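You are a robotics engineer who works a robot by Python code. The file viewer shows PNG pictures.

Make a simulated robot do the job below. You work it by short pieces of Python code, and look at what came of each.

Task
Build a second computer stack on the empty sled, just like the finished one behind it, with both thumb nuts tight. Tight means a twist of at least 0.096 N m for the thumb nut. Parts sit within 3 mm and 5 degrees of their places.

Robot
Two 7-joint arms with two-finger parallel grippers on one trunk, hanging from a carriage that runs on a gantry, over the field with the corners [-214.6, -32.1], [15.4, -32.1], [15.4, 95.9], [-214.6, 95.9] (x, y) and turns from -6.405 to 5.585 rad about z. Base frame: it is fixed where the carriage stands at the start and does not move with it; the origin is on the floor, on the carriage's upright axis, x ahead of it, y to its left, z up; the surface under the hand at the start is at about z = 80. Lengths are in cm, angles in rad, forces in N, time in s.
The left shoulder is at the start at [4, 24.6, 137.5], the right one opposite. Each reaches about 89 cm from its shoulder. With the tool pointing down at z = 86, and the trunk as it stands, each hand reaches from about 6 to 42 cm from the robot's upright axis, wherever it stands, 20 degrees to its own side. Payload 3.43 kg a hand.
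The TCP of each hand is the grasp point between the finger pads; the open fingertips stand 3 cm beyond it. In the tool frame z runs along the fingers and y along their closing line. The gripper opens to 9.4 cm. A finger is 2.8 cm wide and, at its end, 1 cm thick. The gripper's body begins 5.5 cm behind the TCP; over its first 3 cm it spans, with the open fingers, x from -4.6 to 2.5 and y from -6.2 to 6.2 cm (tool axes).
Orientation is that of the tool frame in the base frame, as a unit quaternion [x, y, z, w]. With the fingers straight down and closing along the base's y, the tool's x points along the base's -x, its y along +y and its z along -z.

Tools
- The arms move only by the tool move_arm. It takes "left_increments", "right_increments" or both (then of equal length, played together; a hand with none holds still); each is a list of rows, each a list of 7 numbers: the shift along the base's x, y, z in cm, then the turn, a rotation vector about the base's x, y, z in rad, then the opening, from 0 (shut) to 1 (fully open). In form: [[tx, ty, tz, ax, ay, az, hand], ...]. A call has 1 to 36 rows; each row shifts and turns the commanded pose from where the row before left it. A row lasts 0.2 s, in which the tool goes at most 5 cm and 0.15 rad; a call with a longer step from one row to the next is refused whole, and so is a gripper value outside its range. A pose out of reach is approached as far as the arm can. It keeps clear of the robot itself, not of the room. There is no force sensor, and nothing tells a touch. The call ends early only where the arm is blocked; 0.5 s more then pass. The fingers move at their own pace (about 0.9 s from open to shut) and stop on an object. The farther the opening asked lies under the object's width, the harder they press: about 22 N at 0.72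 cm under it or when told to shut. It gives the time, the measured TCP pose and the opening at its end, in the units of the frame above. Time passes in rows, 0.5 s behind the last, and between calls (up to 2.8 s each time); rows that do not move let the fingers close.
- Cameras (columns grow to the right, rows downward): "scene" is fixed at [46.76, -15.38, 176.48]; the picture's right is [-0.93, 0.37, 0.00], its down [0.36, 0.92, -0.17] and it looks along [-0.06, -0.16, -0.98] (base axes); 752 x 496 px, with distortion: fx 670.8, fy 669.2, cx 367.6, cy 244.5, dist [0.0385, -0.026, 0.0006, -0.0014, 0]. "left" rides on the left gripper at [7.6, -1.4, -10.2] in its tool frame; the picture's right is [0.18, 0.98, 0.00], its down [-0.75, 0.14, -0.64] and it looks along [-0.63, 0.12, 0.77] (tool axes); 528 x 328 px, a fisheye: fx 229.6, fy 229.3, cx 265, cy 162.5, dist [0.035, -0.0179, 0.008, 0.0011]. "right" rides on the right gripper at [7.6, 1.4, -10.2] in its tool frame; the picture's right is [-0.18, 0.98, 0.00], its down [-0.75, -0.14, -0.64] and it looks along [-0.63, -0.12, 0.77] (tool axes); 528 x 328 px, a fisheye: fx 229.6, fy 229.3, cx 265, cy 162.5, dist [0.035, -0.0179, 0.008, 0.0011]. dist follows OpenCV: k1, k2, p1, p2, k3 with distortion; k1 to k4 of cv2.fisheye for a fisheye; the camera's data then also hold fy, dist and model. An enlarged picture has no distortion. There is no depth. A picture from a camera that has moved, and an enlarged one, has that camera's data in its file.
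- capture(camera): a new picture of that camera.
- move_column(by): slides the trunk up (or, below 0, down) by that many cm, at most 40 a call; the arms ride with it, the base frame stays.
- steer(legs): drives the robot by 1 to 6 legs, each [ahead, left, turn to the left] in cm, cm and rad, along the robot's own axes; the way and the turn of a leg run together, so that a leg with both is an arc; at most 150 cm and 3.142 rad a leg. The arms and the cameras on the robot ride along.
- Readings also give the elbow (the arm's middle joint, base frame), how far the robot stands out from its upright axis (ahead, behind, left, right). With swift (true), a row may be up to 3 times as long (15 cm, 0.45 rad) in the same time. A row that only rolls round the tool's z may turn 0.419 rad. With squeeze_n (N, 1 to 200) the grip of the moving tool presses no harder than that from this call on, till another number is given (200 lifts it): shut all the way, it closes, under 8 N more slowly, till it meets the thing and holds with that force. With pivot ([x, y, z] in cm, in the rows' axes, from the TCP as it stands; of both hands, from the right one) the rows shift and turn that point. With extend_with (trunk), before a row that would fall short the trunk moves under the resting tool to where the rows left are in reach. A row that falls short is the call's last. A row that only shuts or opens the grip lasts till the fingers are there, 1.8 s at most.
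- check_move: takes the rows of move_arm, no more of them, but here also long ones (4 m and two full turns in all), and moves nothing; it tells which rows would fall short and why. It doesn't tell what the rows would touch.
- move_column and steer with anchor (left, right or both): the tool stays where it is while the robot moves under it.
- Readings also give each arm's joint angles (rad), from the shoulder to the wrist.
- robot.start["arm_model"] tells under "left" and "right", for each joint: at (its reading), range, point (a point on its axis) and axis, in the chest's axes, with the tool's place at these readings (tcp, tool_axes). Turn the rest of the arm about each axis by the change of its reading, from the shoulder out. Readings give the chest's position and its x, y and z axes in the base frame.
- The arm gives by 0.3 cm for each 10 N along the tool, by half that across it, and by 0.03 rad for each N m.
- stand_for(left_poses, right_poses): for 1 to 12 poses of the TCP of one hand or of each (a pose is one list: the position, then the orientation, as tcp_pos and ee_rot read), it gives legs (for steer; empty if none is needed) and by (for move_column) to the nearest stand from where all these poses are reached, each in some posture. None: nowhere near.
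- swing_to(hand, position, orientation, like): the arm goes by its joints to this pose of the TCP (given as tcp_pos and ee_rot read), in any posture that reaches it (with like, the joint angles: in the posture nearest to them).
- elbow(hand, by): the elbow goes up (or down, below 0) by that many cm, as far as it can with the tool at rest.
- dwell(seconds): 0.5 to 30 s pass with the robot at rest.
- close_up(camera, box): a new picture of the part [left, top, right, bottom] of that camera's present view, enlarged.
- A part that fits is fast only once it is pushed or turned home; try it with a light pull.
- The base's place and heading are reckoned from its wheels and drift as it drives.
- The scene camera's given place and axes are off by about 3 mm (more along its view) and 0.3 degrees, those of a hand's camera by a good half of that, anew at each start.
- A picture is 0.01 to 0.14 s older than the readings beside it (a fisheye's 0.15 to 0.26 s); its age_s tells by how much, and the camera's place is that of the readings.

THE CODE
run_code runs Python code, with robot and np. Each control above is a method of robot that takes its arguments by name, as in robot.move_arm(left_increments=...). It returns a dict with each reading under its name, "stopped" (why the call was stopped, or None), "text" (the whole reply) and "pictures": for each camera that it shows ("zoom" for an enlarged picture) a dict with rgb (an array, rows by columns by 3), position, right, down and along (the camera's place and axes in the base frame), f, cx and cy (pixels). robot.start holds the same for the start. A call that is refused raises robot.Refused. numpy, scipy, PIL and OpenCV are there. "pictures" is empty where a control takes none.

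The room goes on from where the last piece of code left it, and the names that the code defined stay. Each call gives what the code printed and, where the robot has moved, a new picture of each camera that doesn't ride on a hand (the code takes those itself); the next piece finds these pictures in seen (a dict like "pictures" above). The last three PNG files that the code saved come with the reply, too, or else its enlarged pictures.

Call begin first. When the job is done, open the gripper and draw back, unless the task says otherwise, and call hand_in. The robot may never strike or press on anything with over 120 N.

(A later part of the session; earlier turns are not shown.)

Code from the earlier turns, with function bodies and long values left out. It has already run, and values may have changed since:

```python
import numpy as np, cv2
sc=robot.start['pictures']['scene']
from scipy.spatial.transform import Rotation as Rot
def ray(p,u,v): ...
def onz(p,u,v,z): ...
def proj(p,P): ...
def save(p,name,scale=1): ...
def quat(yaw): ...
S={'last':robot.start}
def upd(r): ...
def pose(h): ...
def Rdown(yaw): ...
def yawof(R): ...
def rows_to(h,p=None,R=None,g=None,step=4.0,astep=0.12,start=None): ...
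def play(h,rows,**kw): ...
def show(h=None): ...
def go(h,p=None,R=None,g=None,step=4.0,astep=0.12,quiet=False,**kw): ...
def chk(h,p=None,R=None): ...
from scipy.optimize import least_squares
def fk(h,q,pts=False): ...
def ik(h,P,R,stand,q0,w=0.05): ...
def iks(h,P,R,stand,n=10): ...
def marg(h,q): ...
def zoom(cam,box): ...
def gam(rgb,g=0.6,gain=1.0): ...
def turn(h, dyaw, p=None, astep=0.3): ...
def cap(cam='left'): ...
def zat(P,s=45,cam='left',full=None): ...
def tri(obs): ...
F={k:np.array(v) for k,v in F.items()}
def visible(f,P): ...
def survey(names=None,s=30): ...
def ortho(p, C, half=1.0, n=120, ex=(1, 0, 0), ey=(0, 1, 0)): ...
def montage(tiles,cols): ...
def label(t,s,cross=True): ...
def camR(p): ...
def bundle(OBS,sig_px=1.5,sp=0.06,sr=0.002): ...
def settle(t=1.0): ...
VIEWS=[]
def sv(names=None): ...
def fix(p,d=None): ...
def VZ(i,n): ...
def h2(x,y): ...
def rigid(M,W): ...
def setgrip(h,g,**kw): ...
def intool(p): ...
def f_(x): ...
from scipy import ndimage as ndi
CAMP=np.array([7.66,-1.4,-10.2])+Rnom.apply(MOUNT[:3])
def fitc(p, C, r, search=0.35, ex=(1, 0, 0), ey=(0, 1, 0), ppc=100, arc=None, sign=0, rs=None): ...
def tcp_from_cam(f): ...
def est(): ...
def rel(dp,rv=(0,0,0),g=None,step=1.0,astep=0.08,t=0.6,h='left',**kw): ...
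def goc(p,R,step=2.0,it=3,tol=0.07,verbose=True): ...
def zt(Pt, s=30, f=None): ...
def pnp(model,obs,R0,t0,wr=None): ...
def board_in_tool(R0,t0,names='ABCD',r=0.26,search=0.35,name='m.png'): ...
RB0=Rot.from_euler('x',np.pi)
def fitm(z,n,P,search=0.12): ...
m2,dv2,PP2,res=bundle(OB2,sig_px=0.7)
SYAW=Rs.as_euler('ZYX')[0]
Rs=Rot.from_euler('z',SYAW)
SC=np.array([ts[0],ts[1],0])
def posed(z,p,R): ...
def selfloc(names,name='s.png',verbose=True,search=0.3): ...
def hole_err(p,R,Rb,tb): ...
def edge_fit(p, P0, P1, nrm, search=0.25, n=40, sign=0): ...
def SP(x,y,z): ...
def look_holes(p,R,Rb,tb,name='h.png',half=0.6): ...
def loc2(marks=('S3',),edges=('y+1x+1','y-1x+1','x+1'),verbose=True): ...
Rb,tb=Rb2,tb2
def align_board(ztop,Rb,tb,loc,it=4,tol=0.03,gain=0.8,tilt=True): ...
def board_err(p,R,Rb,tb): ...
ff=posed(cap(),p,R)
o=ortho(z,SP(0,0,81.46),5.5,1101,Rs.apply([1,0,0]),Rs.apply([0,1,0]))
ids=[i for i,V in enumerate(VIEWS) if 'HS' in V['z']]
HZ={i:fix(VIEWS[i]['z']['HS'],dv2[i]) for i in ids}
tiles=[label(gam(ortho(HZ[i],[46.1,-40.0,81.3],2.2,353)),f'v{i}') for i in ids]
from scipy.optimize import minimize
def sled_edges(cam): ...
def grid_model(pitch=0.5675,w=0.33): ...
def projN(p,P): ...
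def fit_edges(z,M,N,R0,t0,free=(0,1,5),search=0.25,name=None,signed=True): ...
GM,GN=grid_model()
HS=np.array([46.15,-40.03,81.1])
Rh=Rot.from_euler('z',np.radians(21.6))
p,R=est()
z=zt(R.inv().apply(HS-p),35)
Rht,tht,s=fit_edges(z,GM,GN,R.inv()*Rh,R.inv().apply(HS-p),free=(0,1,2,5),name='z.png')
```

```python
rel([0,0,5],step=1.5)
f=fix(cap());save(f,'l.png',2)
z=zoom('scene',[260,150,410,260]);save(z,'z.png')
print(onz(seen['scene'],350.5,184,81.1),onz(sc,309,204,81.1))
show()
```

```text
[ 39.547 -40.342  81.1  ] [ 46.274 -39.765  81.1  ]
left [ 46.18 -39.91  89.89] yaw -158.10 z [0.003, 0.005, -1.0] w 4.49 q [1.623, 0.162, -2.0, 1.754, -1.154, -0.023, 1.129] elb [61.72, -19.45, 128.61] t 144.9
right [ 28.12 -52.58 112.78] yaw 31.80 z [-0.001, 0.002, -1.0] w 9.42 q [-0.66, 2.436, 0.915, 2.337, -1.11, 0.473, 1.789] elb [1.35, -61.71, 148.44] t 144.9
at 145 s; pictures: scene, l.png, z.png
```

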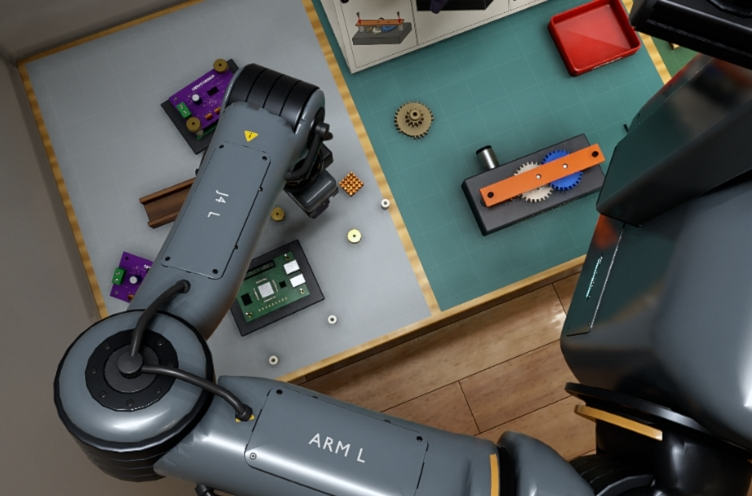

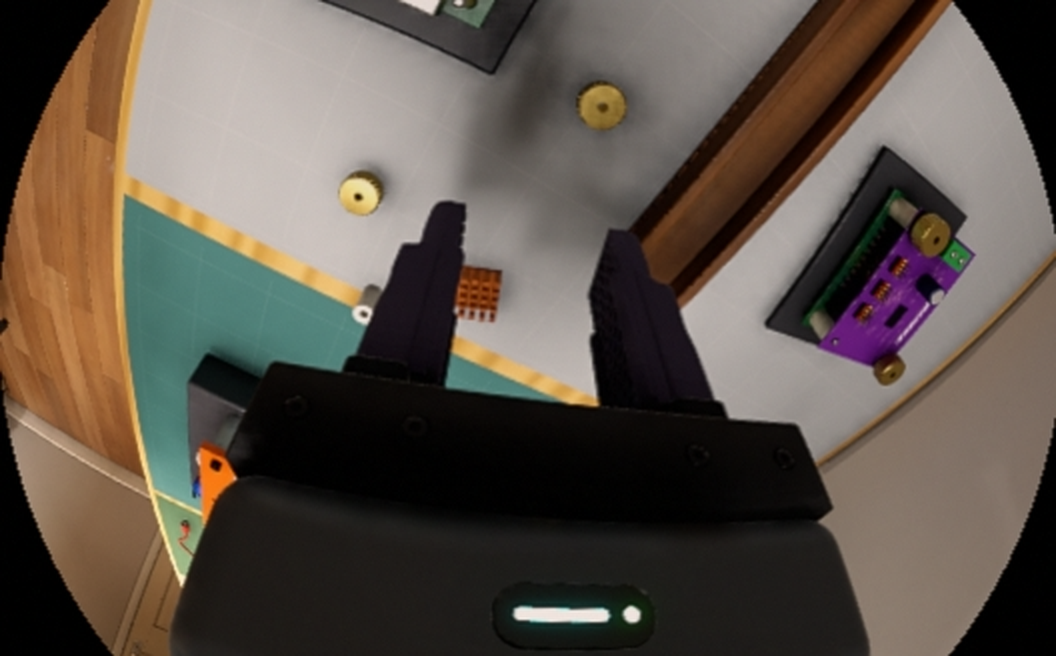

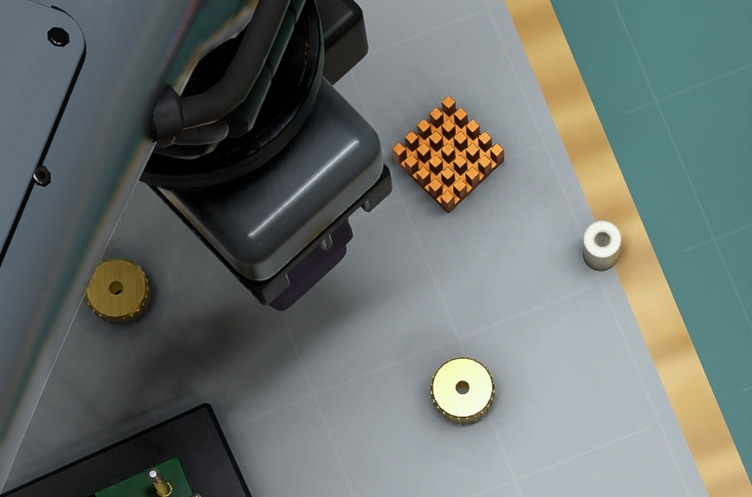

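```python
HS=np.array([39.42,-40.6,81.1]);yawh=np.radians(27)
goc(HS+[0,0,7.5],Rdown(np.pi+yawh),step=3,it=1)
def find_hs(HS,yawh,search=0.25,scan=(0,)):
    p,R=est();z=zt(R.inv().apply(HS-p),35);best=None
    for a in scan:
        o=fit_edges(z,GM,GN,R.inv()*Rot.from_euler('z',yawh+np.radians(a)),R.inv().apply(HS-p),search=search)
        if best is None or o[2]>best[2]: best=o
    Rht,tht,s=fit_edges(z,GM,GN,best[0],best[1],free=(0,1,2,5),search=0.04,name='z.png')
    print('in tool',tht,np.degrees((Rht*RB0.inv()).as_rotvec()),'score',s,'world',p+R.apply(tht),(R*Rht).as_euler('ZYX',degrees=True))
    return p,R,Rht,tht,s
p,R,Rht,tht,s=find_hs(HS,yawh,0.28,(-4,0,4))
```

```text
at [ 39.479 -40.545  88.783] err [0.059 0.055 0.183] rot err deg [-0.016  0.369 -0.041]
in tool [-0.443  0.101  8.192] [-0.141  0.341  4.097] score 1.7887837886810303 world [ 39.077 -40.839  80.593] [22.862  0.     0.   ]
at 146 s; pictures: scene, z.png
```

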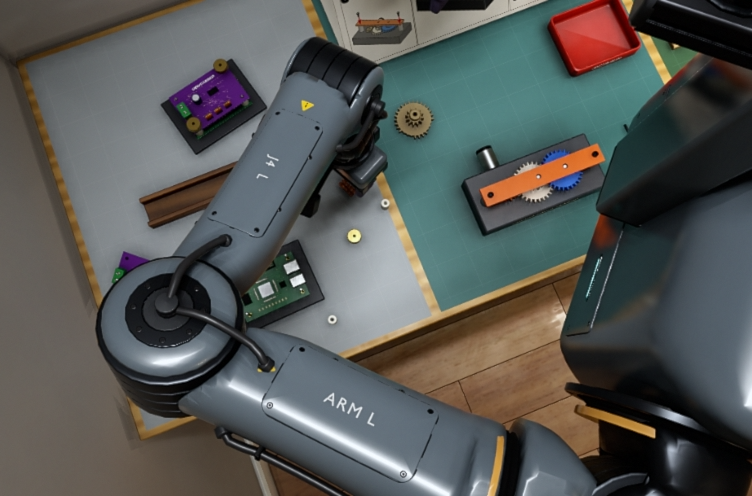

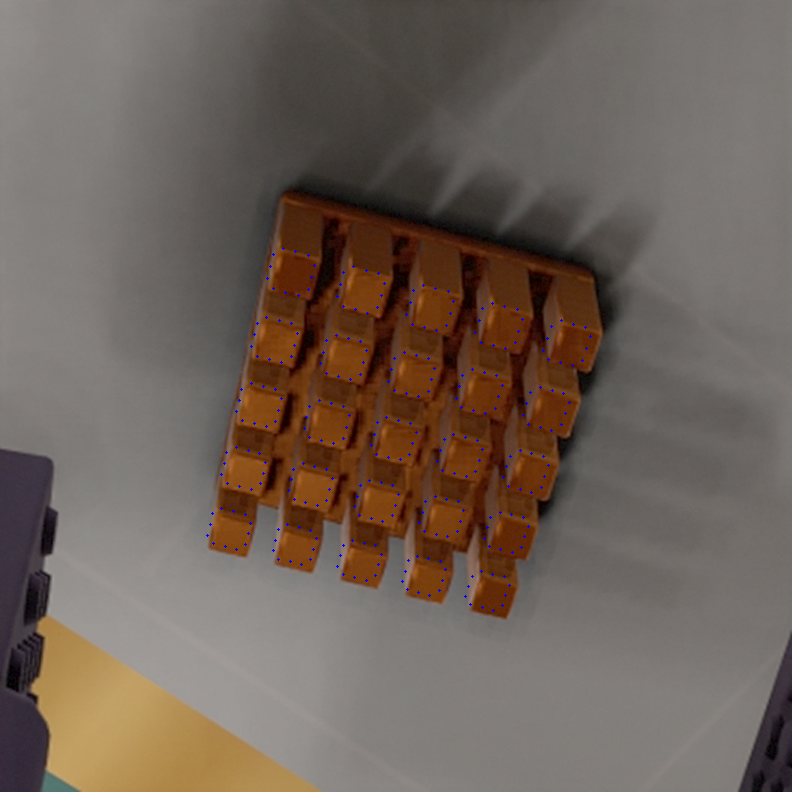

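```python
p,R=est();z=zt(R.inv().apply(HS-p),35);zw=posed(z,p,R)
c=[onz(zw,(x+.5)/1.5-.5,(y+.5)/1.5-.5,81.1) for x,y in ((209,548),(507,619),(599,331),(274,251))]
print(np.array(c),[np.linalg.norm(c[i]-c[(i+1)%4]) for i in range(4)])
Rh,HS=rigid([[-1.3,1.3,0],[-1.3,-1.3,0],[1.3,-1.3,0],[1.3,1.3,0]],c);yawh=Rh.as_euler('ZYX')[0];print(HS,np.degrees(yawh))
goc(HS+[0,0,4.2],Rdown(np.pi+yawh),step=1.5,it=2)
p,R=est();z=posed(zt(R.inv().apply(HS-p),38),p,R)
def sq(img,half,w,col=(0,255,255)):
    img=np.ascontiguousarray(img);n=img.shape[0];s=(n-1)/(2*half);c=(n-1)/2
    for sx in (-1,1):
        for sy in (-1,1): cv2.drawMarker(img,(int(round(c+sx*w*s)),int(round(c+sy*w*s))),col,cv2.MARKER_CROSS,12,1)
    return img
save(sq(gam(ortho(z,HS,2.5,751,Rh.apply([1,0,0]),Rh.apply([0,1,0]))),2.5,1.3),'o.png')
```

```text
[[ 37.573 -40.079  81.1  ]
 [ 38.569 -42.444  81.1  ]
 [ 40.934 -41.421  81.1  ]
 [ 39.901 -39.06   81.1  ]] [np.float64(2.5665604555793875), np.float64(2.576440457435525), np.float64(2.5765037038127416), np.float64(2.541118396902438)]
[ 39.244 -40.751  81.1  ] 23.370479346888473
at [ 39.283 -40.682  85.125] err [ 0.039  0.069 -0.175] rot err deg [-0.104 -0.04  -0.27 ]
at 149 s; pictures: scene, o.png
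```

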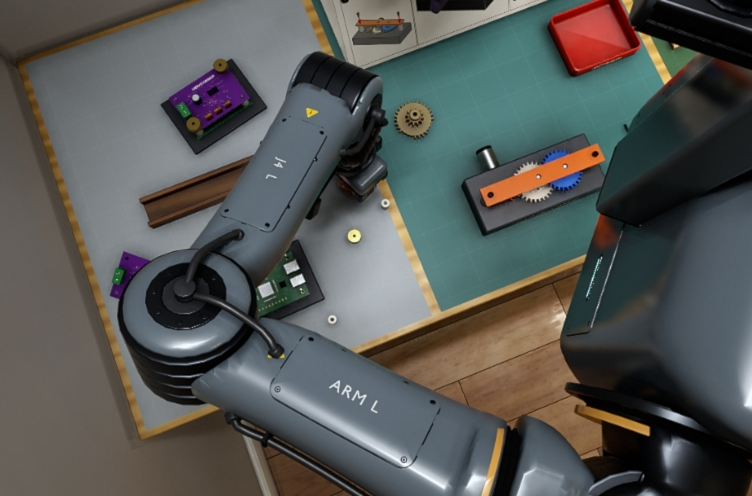

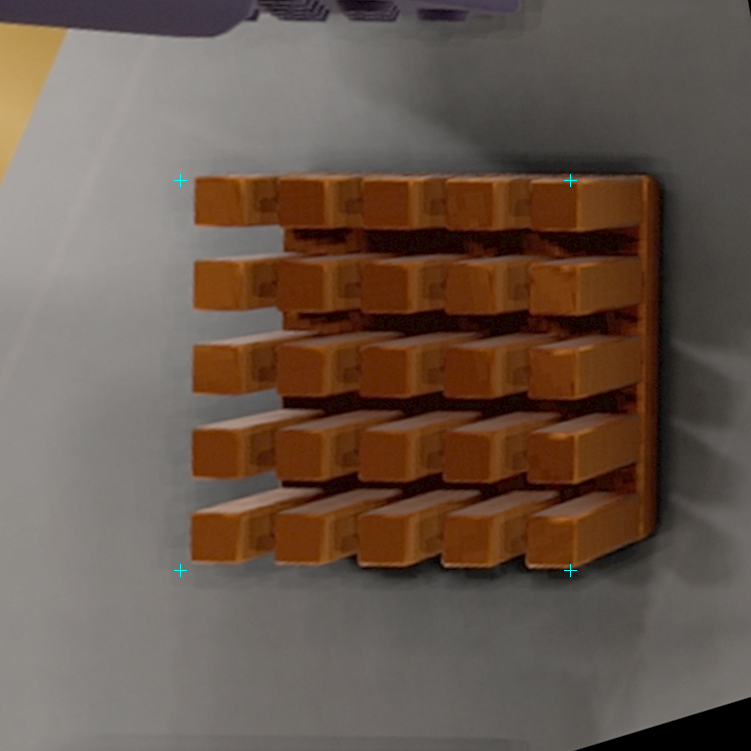

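```python
HS=HS+Rh.apply([0.07,0.02,0]);yawh-=np.radians(0.6);Rh=Rot.from_euler('z',yawh)
goc([HS[0],HS[1],83.38],Rdown(np.pi+yawh),step=0.6,it=2)
setgrip('left',0.33);setgrip('left',0.0);settle();show('left')
p,R=est();tht=R.inv().apply(HS-p);print(tht)
rel([0,0,1.0],step=0.4);rel([0,0,6.0],step=1.5);show('left')
z=zt(tht,40);Zhs=z
save(sq(gam(ortho(z,[0,0,tht[2]],2.5,751,[1,0,0],[0,-1,0])),2.5,1.3),'o.png')
```

```text
at [ 39.369 -40.945  83.464] err [ 0.069 -0.24   0.084] rot err deg [ 0.371 -0.255 -0.041]
left [ 39.46 -40.95  83.46] yaw -157.27 z [0.005, 0.007, -1.0] w 2.52 q [1.464, -0.014, -2.039, 1.634, -1.119, -0.133, 1.211] elb [57.38, -23.62, 123.01] t 154.0
[ 0.01  -0.246  2.314]
left [ 39.36 -40.88  90.46] yaw -157.27 z [0.007, 0.006, -1.0] w 2.52 q [1.599, 0.019, -1.95, 1.763, -1.201, -0.042, 1.3] elb [58.35, -23.04, 128.08] t 157.5
at 157 s; pictures: scene, o.png
```

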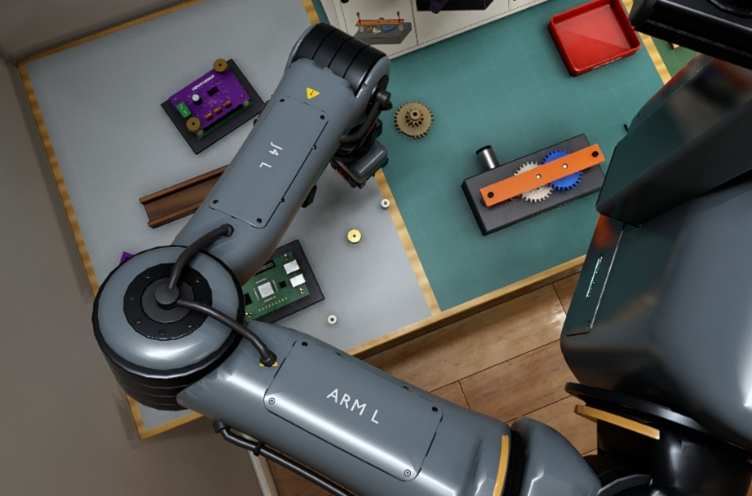

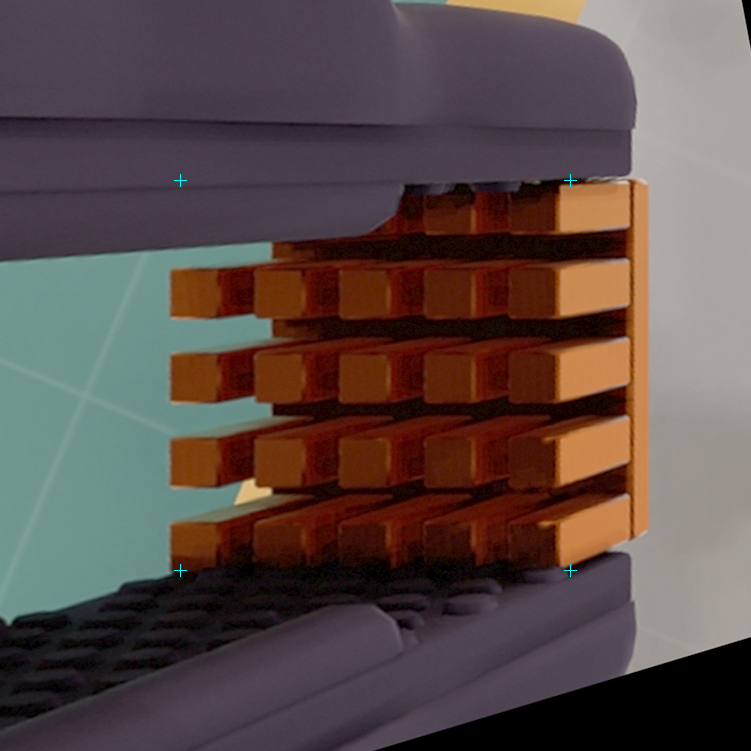

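```python
tht=np.array([-0.06,0.012,2.31]);HSH=1.2
FC=SP(0.68,0.29,0);Rhp=Rdown(1.5*np.pi+SYAW-np.radians(0.2))
goc([FC[0],FC[1],90.5],Rhp,step=3,it=1)
goc([FC[0],FC[1]+0.06,86.8],Rhp,step=1,it=1)
f=fix(cap());save(f,'l.png',2)
L270=dict(marks=('B','C'),edges=('y+1x+1','y+1x-1','x+1y+1','x-1y+1'))
p,R=loc2(**L270);save(montage(loc2.tiles,2),'m.png')
ff=posed(cap(),p,R);z=posed(zat(FC+[0,0.5,82],50,full=ff),p,R)
save(gam(ortho(z,FC+[0,0,81.85],3,901,Rs.apply([1,0,0]),Rs.apply([0,1,0]))),'o.png')
print(Rs.inv().apply(z['position']-FC))
```

```text
at [ 56.339 -30.553  90.226] err [ 0.137 -0.009 -0.274] rot err deg [-0.197 -0.01   0.007]
at [ 56.158 -30.49   86.843] err [-0.044 -0.006  0.043] rot err deg [-0.22   0.046 -0.096]
  vis [ 56.145 -30.376  86.866] vs readings [-0.012  0.114  0.024] [-0.048 -0.026  0.009] res [ 1.4 -1.8 -0.2 -0.8  0.2  0.2  0.4  0.2 -0.5  0.2  0.1  0. ] [4.2, 3.8, 0.002, 0.002, 0.002, 0.002]
[-1.531  7.957 97.03 ]
at 163 s; pictures: scene, l.png, m.png, o.png
```

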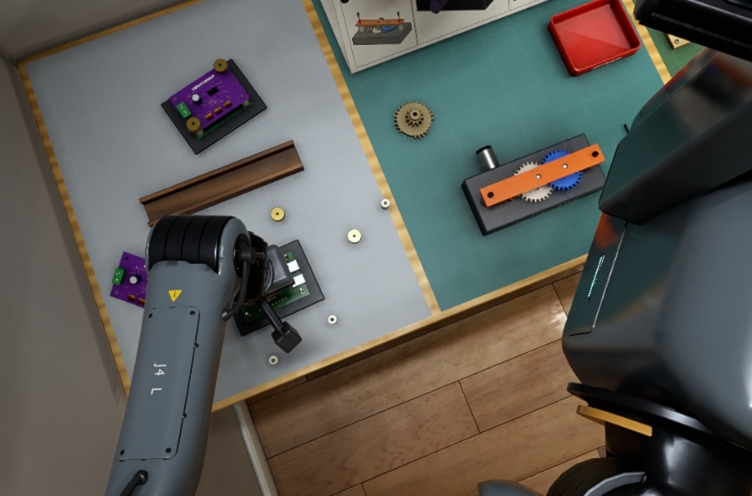

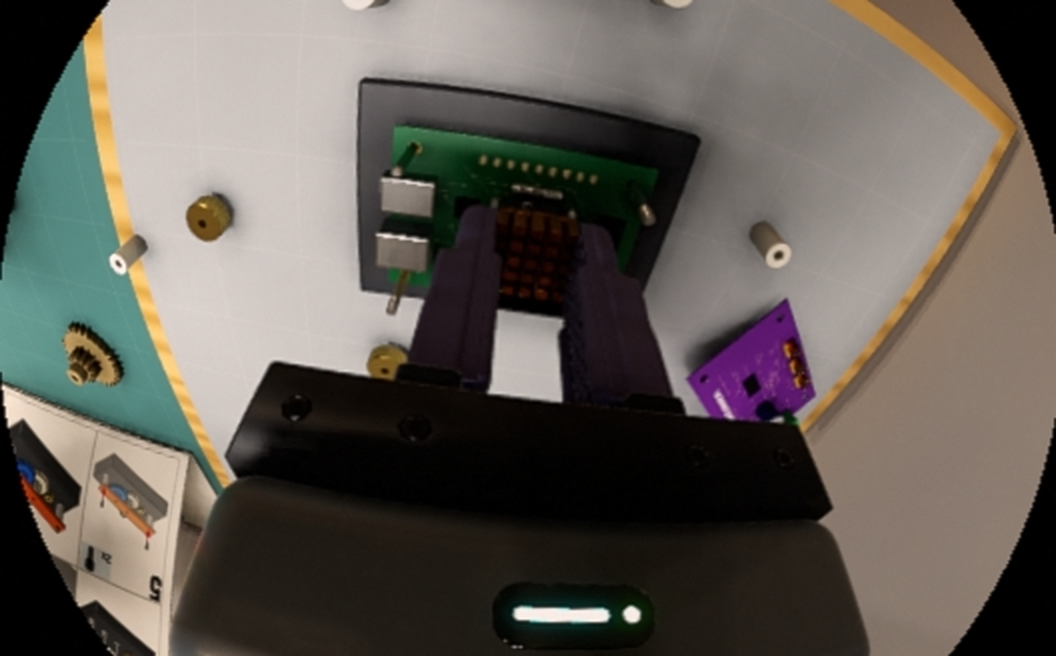

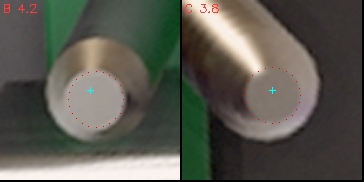

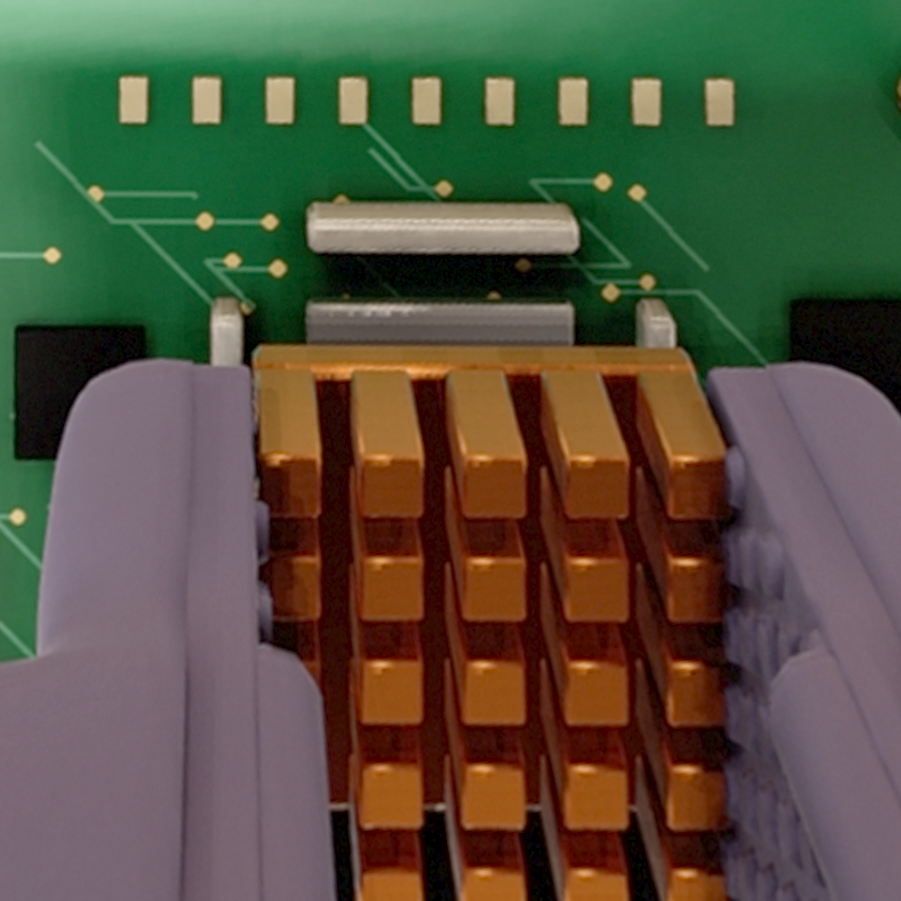

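```python
FC=SP(0.645,0.245,0)
hb=tht+[0,0,HSH]
def align_pt(target,pt,Rgoal,loc,it=4,tol=0.03,ztol=0.1,gain=0.7,yawtol=0.008):
    for k in range(it+1):
        p,R=loc();c=p+R.apply(pt);d=np.array(target)-c;rv=(Rgoal*R.inv()).as_rotvec()
        print(k,'need',d,'turn',np.degrees(rv))
        if k==it or (np.abs(d[:2]).max()<tol and abs(d[2])<ztol and abs(rv[2])<yawtol): break
        rv[:2]*=np.abs(rv[:2])>0.009;rv[2]*=abs(rv[2])>yawtol;rv*=gain
        d=np.where(np.abs(d)<0.15,gain*d,d);d[2]*=abs(d[2])>ztol*gain
        rel(d-np.cross(rv,R.apply(pt)),rv,step=0.4,t=0.5)
    return p,R
l270=lambda: loc2(verbose=False,**L270)
p,R=align_pt(FC+[0,0,82.05],hb,Rhp,l270,it=6)
def look_hs(p,R,name='o.png',zz=81.85):
    ff=posed(cap(),p,R);z=posed(zat(FC+[0,0.7,82],36,full=ff),p,R)
    save(gam(ortho(z,FC+[0,0,zz],2.2,661,Rs.apply([1,0,0]),Rs.apply([0,1,0])))[:420],name)
look_hs(p,R)
```

```text
0 need [ 0.011 -0.139 -1.307] turn [ 0.267 -0.018  0.086]
1 need [-0.013 -0.057 -0.073] turn [0.263 0.005 0.103]
2 need [-0.003 -0.054 -0.081] turn [ 0.3   -0.011  0.098]
3 need [ 0.002 -0.055 -0.172] turn [ 0.279 -0.049  0.109]
4 need [-0.004 -0.055  0.04 ] turn [0.315 0.046 0.094]
5 need [0.04  0.037 0.049] turn [0.277 0.038 0.082]
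6 need [ 0.    -0.066  0.061] turn [0.343 0.028 0.072]
at 169 s; pictures: scene, o.png
```

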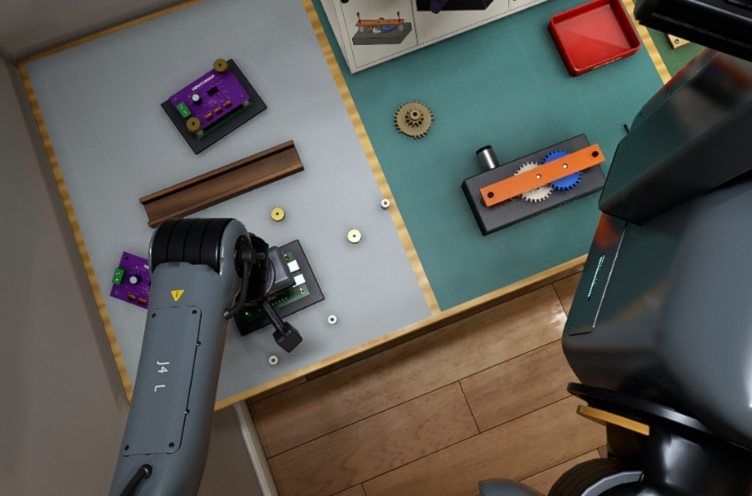

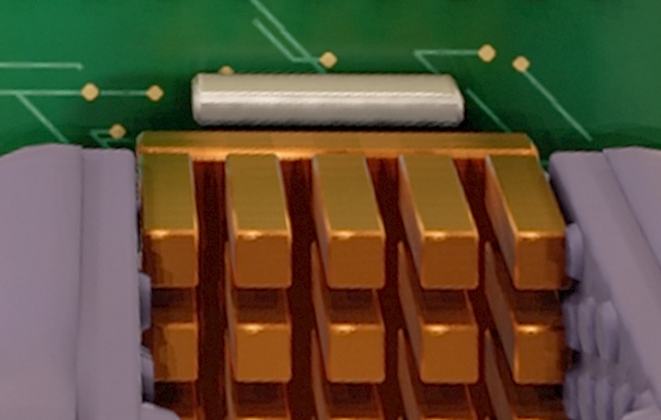

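```python
def err_pt(target,pt,loc):
    p,R=loc();return p,R,p+R.apply(pt)-np.array(target)
rel([0,-0.03,-0.05],t=0.5);p,R,e=err_pt(FC,hb,l270);print(e)
for k in range(4):
    if np.abs(e[:2]).max()<0.045: break
    rel([-0.4*e[0],-0.4*e[1],0],t=0.5);p,R,e=err_pt(FC,hb,l270);print(e)
for k in range(3):
    rel([0,0,-0.12],t=0.5);p,R,e=err_pt(FC,hb,l270);print('down',e)
look_hs(p,R)
```

```text
[-0.051 -0.033 81.974]
[ 0.051 -0.065 81.965]
[ 0.046 -0.066 81.963]
[ 0.085  0.03  81.951]
[ 0.078  0.031 81.835]
down [ 0.087  0.033 81.841]
down [ 0.066  0.032 81.621]
down [ 0.023 -0.014 81.621]
at 177 s; pictures: scene, o.png
```

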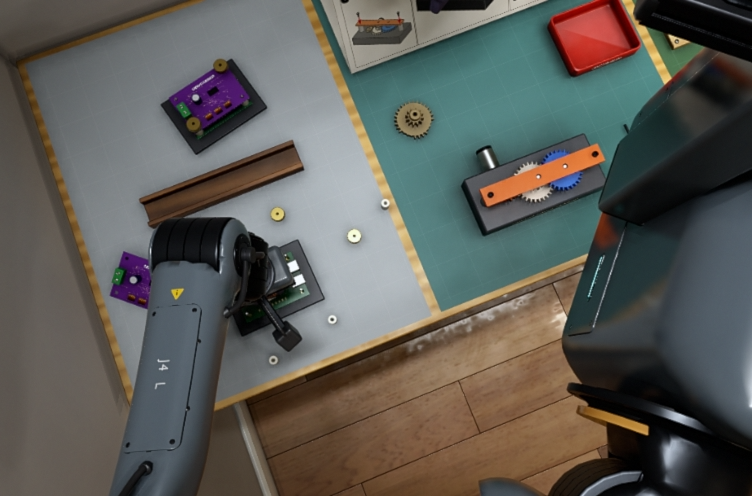

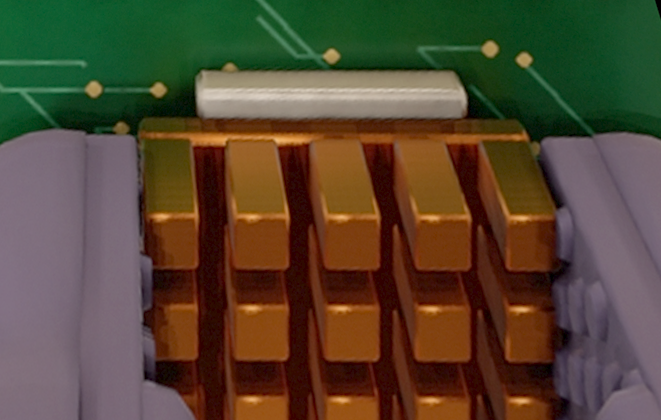

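```python
rel([0,0,-0.35],step=0.12,t=1.0);p,R,e=err_pt(FC,hb,l270);print('press',e,S['last']['left_tcp_pos'])
rel([0,0,0.4],step=0.15,t=0.5);p,R,e=err_pt(FC,hb,l270);print('eased',e,S['last']['left_tcp_pos'])
setgrip('left',0.37);settle(0.5);show('left')
rel([0,0,1.5],step=0.4);rel([0,0,3.5],step=1.2)
setgrip('left',0.9)
p,R=loc2(**L270)
ff=posed(cap(),p,R);z=posed(zat(FC+[0,0,82.3],36,full=ff),p,R)
save(sq(gam(ortho(z,FC+[0,0,82.82],2.5,751,Rs.apply([1,0,0]),Rs.apply([0,1,0]))),2.5,1.29),'o.png')
save(ff,'l.png',2)
```

```text
press [ 0.021 -0.018 81.619] [56.3, -30.5, 85.27]
eased [-0.009 -0.016 81.617] [56.27, -30.5, 85.27]
left [ 56.11 -30.63  85.1 ] yaw -87.41 z [0.001, -0.001, -1.0] w 3.49 q [1.442, 0.559, -1.953, 1.819, -1.155, -0.215, 2.026] elb [67.53, -7.0, 123.76] t 181.4
  vis [ 56.066 -30.396  90.181] vs readings [ 0.032  0.086 -0.138] [-0.05  -0.052  0.004] res [ 1.  -1.4  0.3 -0.8 -0.   0.4  0.4  0.2 -0.9  0.3  0.1  0.1] [5.3, 4.6, 0.002, 0.001, 0.001, 0.002]
at 186 s; pictures: scene, o.png, l.png
```

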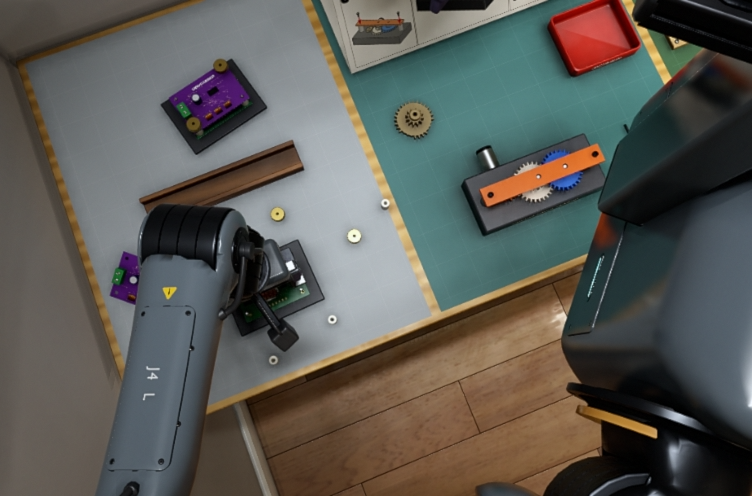

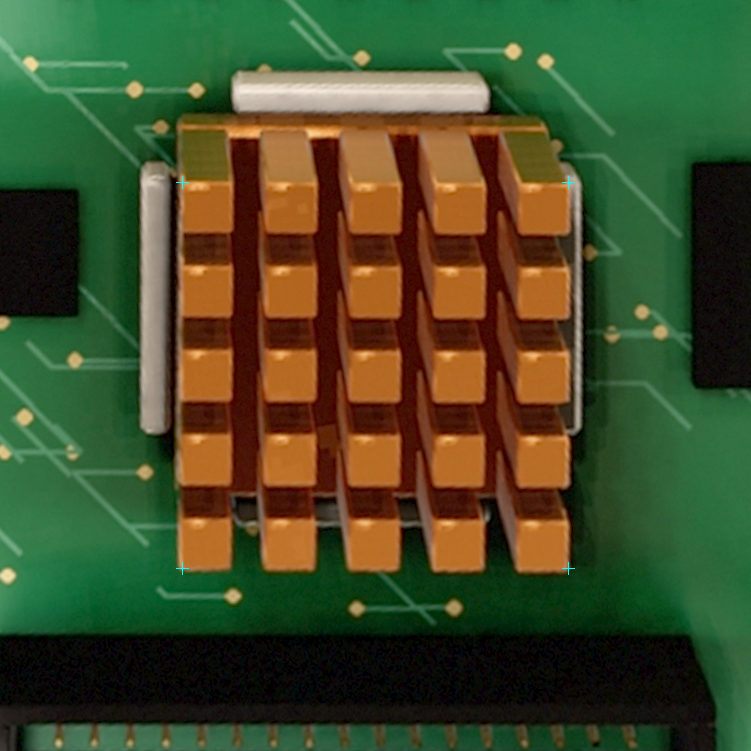

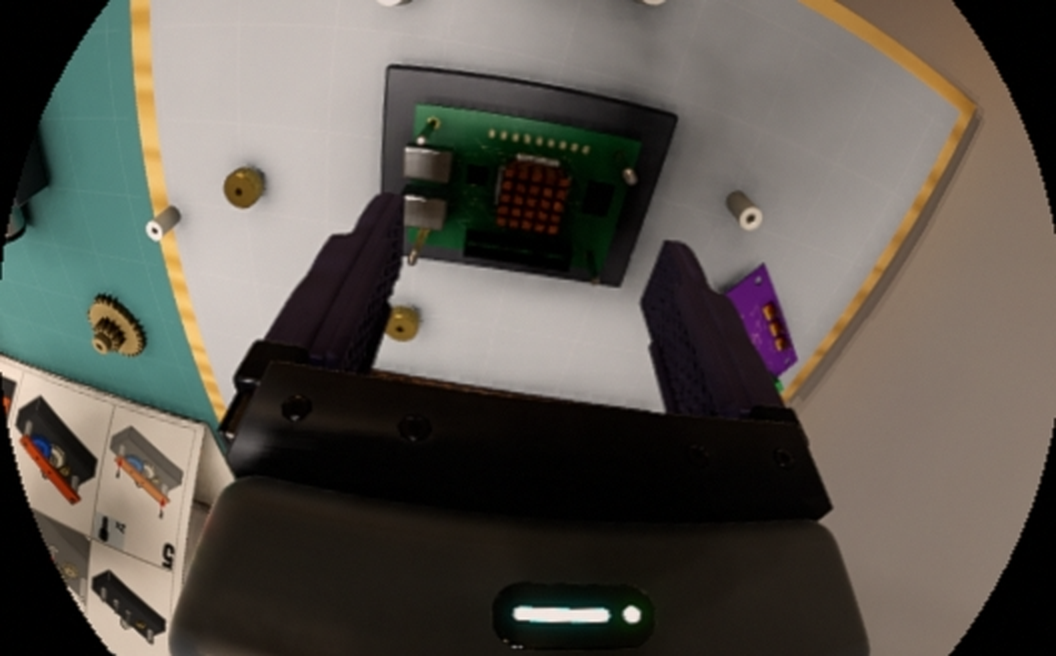

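```python
def seg_box(a,b,lo,hi):
    d=b-a;t0,t1=0.,1.
    for i in range(3):
        if abs(d[i])<1e-9:
            if not lo[i]<=a[i]<=hi[i]: return False
        else:
            u,v=sorted(((lo[i]-a[i])/d[i],(hi[i]-a[i])/d[i]));t0=max(t0,u);t1=min(t1,v)
    return t0<=t1
STACK={'top':83.5,'held':None}
body=np.zeros((328,528),np.uint8);cv2.fillPoly(body,[np.array([(132,176),(260,190),(405,205),(425,255),(445,328),(80,328),(95,200)])],1)
def seen_from(P,p,R,ff,stack=True):
    q=np.array(P)-ff['position']
    if q@ff['along']<4: return False
    u,v=proj(ff,P)
    if not(60<u<470 and 4<v<290) or body[int(v),int(u)]: return False
    w=S['last']['left_width']/2;Pt=R.inv().apply(P-p)
    bx=[]
    for s in (1,-1):
        for (z0,z1,t) in ((0.4,3.1,1.25),(-6,0.6,2.0)):
            ys=sorted((s*(w-0.3),s*(w+t)));bx.append(((-1.7,ys[0],z0),(1.7,ys[1],z1)))
    if STACK['held']: bx.append(STACK['held'])
    if any(seg_box(CAMP,Pt,*b) for b in bx): return False
    if stack:
        a=Rs.inv().apply(ff['position']-SC);b=Rs.inv().apply(P-SC)
        if seg_box(a,b,(-5.25,-3.6,81.25),(5.0,3.6,STACK['top'])): return False
    return True
def loc3(marks=(),verbose=False,maxe=7):
    p0,R0=est();f=cap();ff=posed(f,p0,R0);c=Rs.inv().apply(ff['position']-SC);E={}
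    for sy in (1,-1):
        zz=80.0 if sy*c[1]>4.9 else 80.6
        for x0 in (-6,-3.5,-1,1.5,4): E[f'y{sy:+d}@{x0}']=(SP(x0,sy*4.777,zz),SP(x0+2,sy*4.777,zz),sy*Rs.apply([0,1,0]))
    for sx in (1,-1):
        zz=80.0 if sx*c[0]>6.5 else 80.6
        for y0 in (-4.3,-1,2.3): E[f'x{sx:+d}@{y0}']=(SP(sx*6.367,y0,zz),SP(sx*6.367,y0+2,zz),sx*Rs.apply([1,0,0]))
    vis=[e for e in E if all(seen_from(E[e][0]+t*(E[e][1]-E[e][0])+o*E[e][2],p0,R0,ff) for t in (0,.5,1) for o in (-0.15,0.3))]
    edges=[]
    for side in ('y+1','y-1','x+1','x-1'):
        l=[e for e in vis if e.startswith(side)];edges+=list(dict.fromkeys(l[:1]+l[-1:]))
    marks=[n for n in marks if all(seen_from(F[n]+np.array([a,b,0])*(0.7 if n[0]=='S' else 0.3),p0,R0,ff,stack=n not in 'ABCD') for a,b in ((1,0),(-1,0),(0,1),(0,-1)))]
    zs={n:zat(F[n],30,full=ff) for n in marks}
    for e in edges: zs[e]=zat((E[e][0]+E[e][1])/2,30,full=ff)
    p,R=p0,R0
    for it in range(2):
        obs={};q={};tiles=[]
        for n in marks:
            z=posed(zs[n],p,R);P,b,t=fitm(z,n,F[n],0.3 if it==0 else 0.08);tiles.append(label(t,f'{n} {b:.1f}',False));q[n]=round(float(b),1)
            if b>2 and (it==1 or n not in 'ABCD'): obs[n]=proj(z,P)
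        for e in edges:
            z=posed(zs[e],p,R);a,b,r=edge_fit(z,*E[e],0.35 if it==0 else 0.12,sign=1);q[e]=round(float(r),3)
            if r<0.008 and abs(a-b)<0.06: obs[e]=(proj(z,E[e][0]+a*E[e][2]),proj(z,E[e][1]+b*E[e][2]))
        def f_(x):
            R=Rot.from_rotvec(x[3:])*R0;r=[]
            for n in obs:
                z=posed(zs[n],p0+x[:3],R)
                if n in marks: r+=list((onz(z,*obs[n],F[n][2])-F[n])[:2]/0.015)
                else:
                    for k in (0,1): r.append((onz(z,*obs[n][k],E[n][k][2])-E[n][k])@E[n][2]/0.012)
            return np.r_[r,x[:3]/0.1,x[3:]/0.0015]
        s=least_squares(f_,np.zeros(6),loss='soft_l1');p=p0+s.x[:3];R=Rot.from_rotvec(s.x[3:])*R0
    loc3.tiles=tiles;mx=np.abs(s.fun[:-6]).max() if len(s.fun)>6 else 99
    if verbose or mx>4 or len(obs)<3: print('  vis',p,'vs readings',s.x[:3],'maxres %.1f'%mx,list(obs),'dropped',[k for k in q if k not in obs])
    return p,R
def find_round(n,search=0.4,name='m.png'):
    p,R=est();z=posed(zt(R.inv().apply(F[n]-p),30),p,R)
    P,b,t=fitm(z,n,F[n],search);save(t,name,2);print(n,'seen at',P,'shift',P-F[n],'score %.1f'%b,'in tool',R.inv().apply(P-p));return P,b,p,R
p,R=loc3(('A','B','C','D','S4','N1','N2'),True)
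R180=Rdown(np.pi+SYAW)
setgrip('left',0.4)
goc(F['S3']+[0,0,8],R180,step=3,it=1)
goc(F['S3']+[0,0,4.0],R180,step=1.5,it=1)
P,b,p,R=find_round('S3')
```

```text
vis [ 56.061 -30.389  90.19 ] vs readings [ 0.027  0.093 -0.128] maxres 2.2 ['B', 'C', 'D', 'S4', 'N1', 'N2', 'y+1@-6', 'y+1@4', 'x+1@-4.3', 'x+1@2.3', 'x-1@2.3'] dropped []
at [ 58.747 -21.022  89.658] err [ 0.23  -0.011 -0.24 ] rot err deg [-0.128  0.246  0.285]
at [ 58.328 -20.984  85.85 ] err [-0.188  0.028 -0.049] rot err deg [-0.283 -0.18  -0.223]
S3 seen at [ 58.867 -20.813  81.898] shift [0.35  0.198 0.   ] score 1.1 in tool [ 0.534 -0.165  3.952]
at 193 s; pictures: scene, m.png
```

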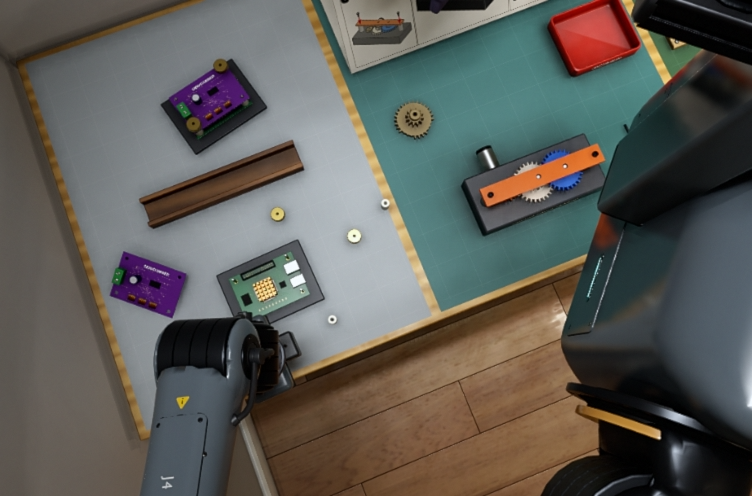

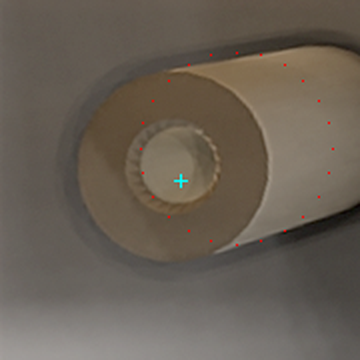

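```python
def fitm(z,n,P,search=0.12):
    if n[0]=='N': return fitc(z,P,0.225,search,sign=0)
    if n[0]=='S': return fitc(z,P,0.59,search,sign=0)
    if n[0]=='G': return fitc(z,P,0.26,search)
    return fitc(z,P,0.1,search)
def descend_round(n,Rg_,depth,name='m.png'):
    ztcp=F[n][2]-depth+3
    for k in range(3):
        P,b,p,R=find_round(n,0.45,name)
        if b<1.6: print('not found');return None
        d=np.array([P[0],P[1],ztcp])-p;rv=(Rg_*R.inv()).as_rotvec();rv*=np.abs(rv)>0.006
        if k>0 and np.abs(d).max()<0.1: break
        if k>0: d*=0.7
        rel(d,rv*0.7,step=0.5,t=0.5)
    else: P,b,p,R=find_round(n,0.45,name)
    return P,p,R
o=descend_round('S3',R180,0.7)
```

```text
S3 seen at [ 58.477 -20.929  81.898] shift [-0.04   0.082  0.   ] score 3.5 in tool [ 0.139 -0.068  3.952]
S3 seen at [ 58.407 -21.093  81.898] shift [-0.11  -0.082  0.   ] score 3.4 in tool [-0.19  -0.088  2.429]
S3 seen at [ 58.463 -20.969  81.898] shift [-0.054  0.042  0.   ] score 3.6 in tool [0.002 0.08  2.284]
at 196 s; pictures: scene, m.png
```

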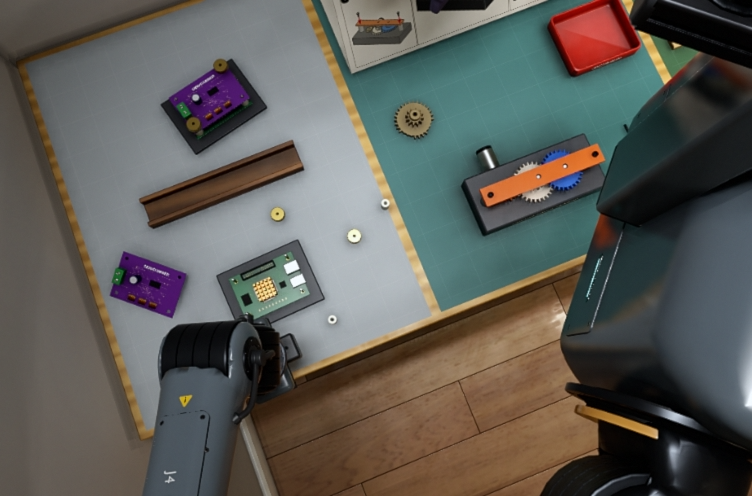

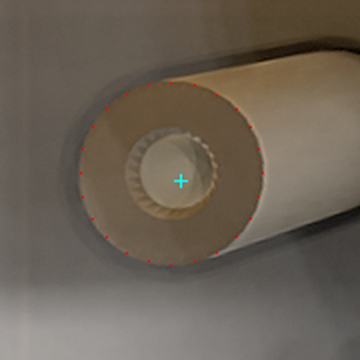

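```python
def grab_round(n,w,marks=('A','B','C','D')):
    setgrip('left',(w+0.5)/9.4);setgrip('left',0.0);settle(0.6)
    p,R=loc3(marks,True);zt_=R.inv().apply(F[n]-p)
    print('width',S['last']['left_width'],'top in tool',zt_)
    return zt_[2]
def spacer_in_hand(ztop,x0=0.0,name='m.png'):
    z=zt([0,0,ztop+1],30)
    T_,b1,t1=fitc(z,[x0,0,ztop],0.59,0.25,[1,0,0],[0,-1,0],arc=(-2.6,0.6))
    B_,b2,t2=fitc(z,[x0,0,ztop+2.0],0.585,0.25,[1,0,0],[0,-1,0],arc=(-1.35,1.45))
    save(montage([cv2.resize(t,(360,360)) for t in (t1,t2)],2),name);print('top',T_,'%.1f'%b1,'bottom',B_,'%.1f'%b2)
    return T_,B_
ztop=grab_round('S3',1.2)
rel([0,0,1],step=0.4,t=0);rel([0,0,4.5],step=1.5)
T_,B_=spacer_in_hand(ztop)
save(gam(zt([0,0,ztop+1],40)['rgb']),'z.png',1.5)
```

```text
vis [ 58.435 -21.04   84.084] vs readings [-0.044 -0.067 -0.094] maxres 1.8 ['C', 'D', 'y+1@4', 'x+1@-4.3', 'x+1@2.3'] dropped []
width 1.07 top in tool [ 0.068 -0.021  2.186]
top [ 0.052 -0.006  2.186] 4.7 bottom [ 0.042 -0.009  4.186] 3.2
at 200 s; pictures: scene, m.png, z.png
```

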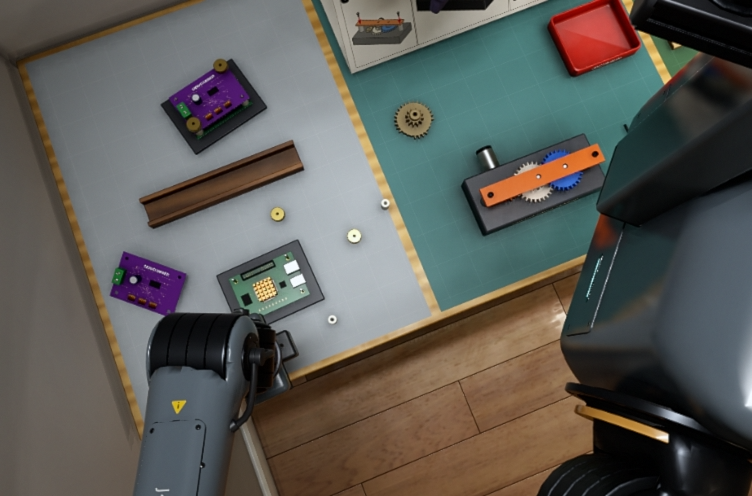

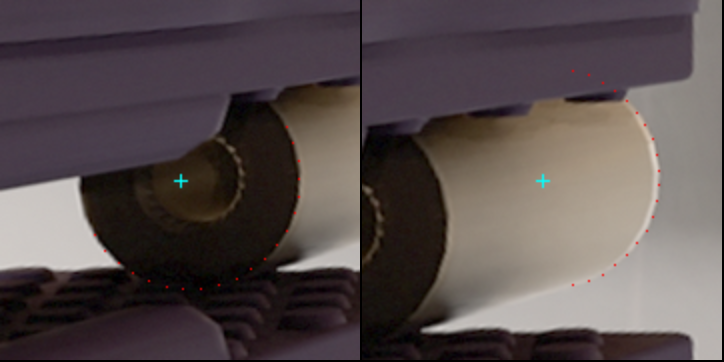

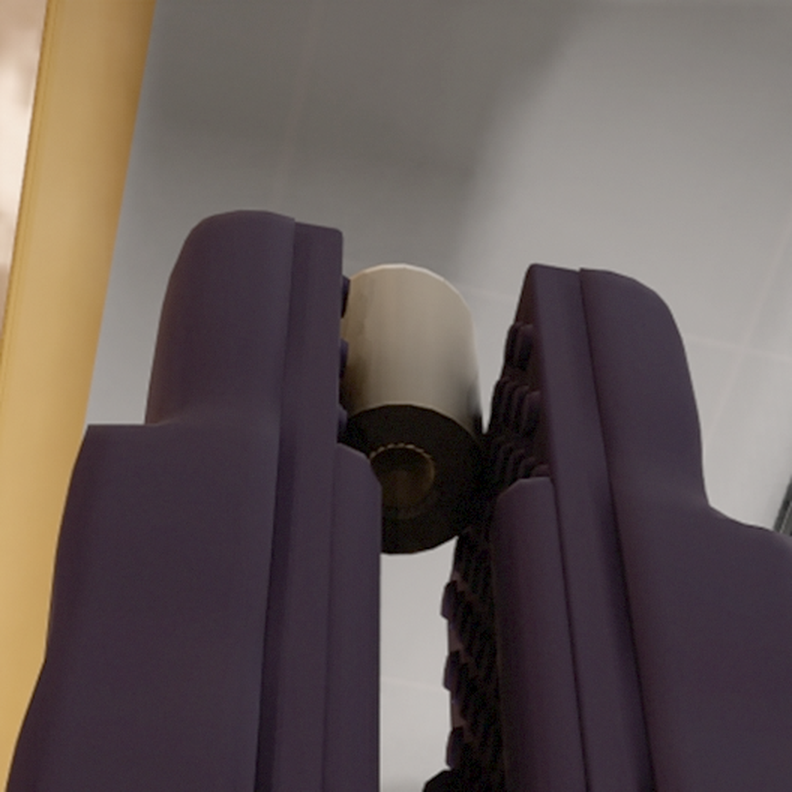

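```python
STACK['held']=((-0.7,-0.7,2.0),(0.8,0.7,4.3))
lA=lambda: loc3(('A','B','C','D'))
def hover_on(n,pt,Rg_,gap=0.25):
    goc(F[n]+[0,0,1.8+pt[2]],Rg_,step=2.5,it=1,verbose=False)
    p,R=loc3(('A','B','C','D'),True)
    z=posed(zt(R.inv().apply(F[n]-p),30),p,R);P,b,t=fitc(z,F[n],0.1,0.15);print('stud seen off by',P-F[n],'%.1f'%b)
    p,R=align_pt(F[n]+[0,0,gap],pt,Rg_,lA,it=5,tol=0.05,ztol=0.12,gain=0.55,yawtol=0.05)
    z=posed(zt(R.inv().apply(F[n]-p),30),p,R)
    v=gam(z['rgb']).copy()
    for zz in np.arange(81.5,F[n][2],0.25):
        u=proj(z,[F[n][0],F[n][1],zz]);cv2.circle(v,(int(round(u[0])),int(round(u[1]))),1,(255,0,0),-1)
    save(np.hstack([v,cv2.resize(t,(528,528))]),'z.png')
    return p,R
pt=(B_+[T_[0],T_[1],B_[2]])/2
p,R=hover_on('C',pt,R180)
```

```text
vis [ 59.352 -28.268  90.511] vs readings [ 0.03  -0.018  0.164] maxres 3.1 ['D', 'y+1@1.5', 'y+1@4', 'x+1@-4.3', 'x+1@2.3'] dropped []
stud seen off by [-0.14  -0.042  0.   ] 6.1
0 need [ 0.015  0.184 -1.672] turn [ 0.025 -0.265 -0.089]
  vis [ 59.518 -28.103  88.85 ] vs readings [-0.022 -0.038  0.105] maxres 6.4 ['D', 'y+1@4', 'x+1@-4.3', 'x+1@2.3'] dropped []
1 need [-0.148  0.02  -0.011] turn [ 0.042 -0.309 -0.074]
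  vis [ 59.421 -28.051  88.733] vs readings [-0.044  0.016  0.147] maxres 7.0 ['D', 'y+1@4', 'x+1@-4.3', 'x+1@2.3'] dropped []
2 need [-0.047 -0.031  0.106] turn [ 0.051 -0.357 -0.087]
at 205 s; pictures: scene, z.png
```

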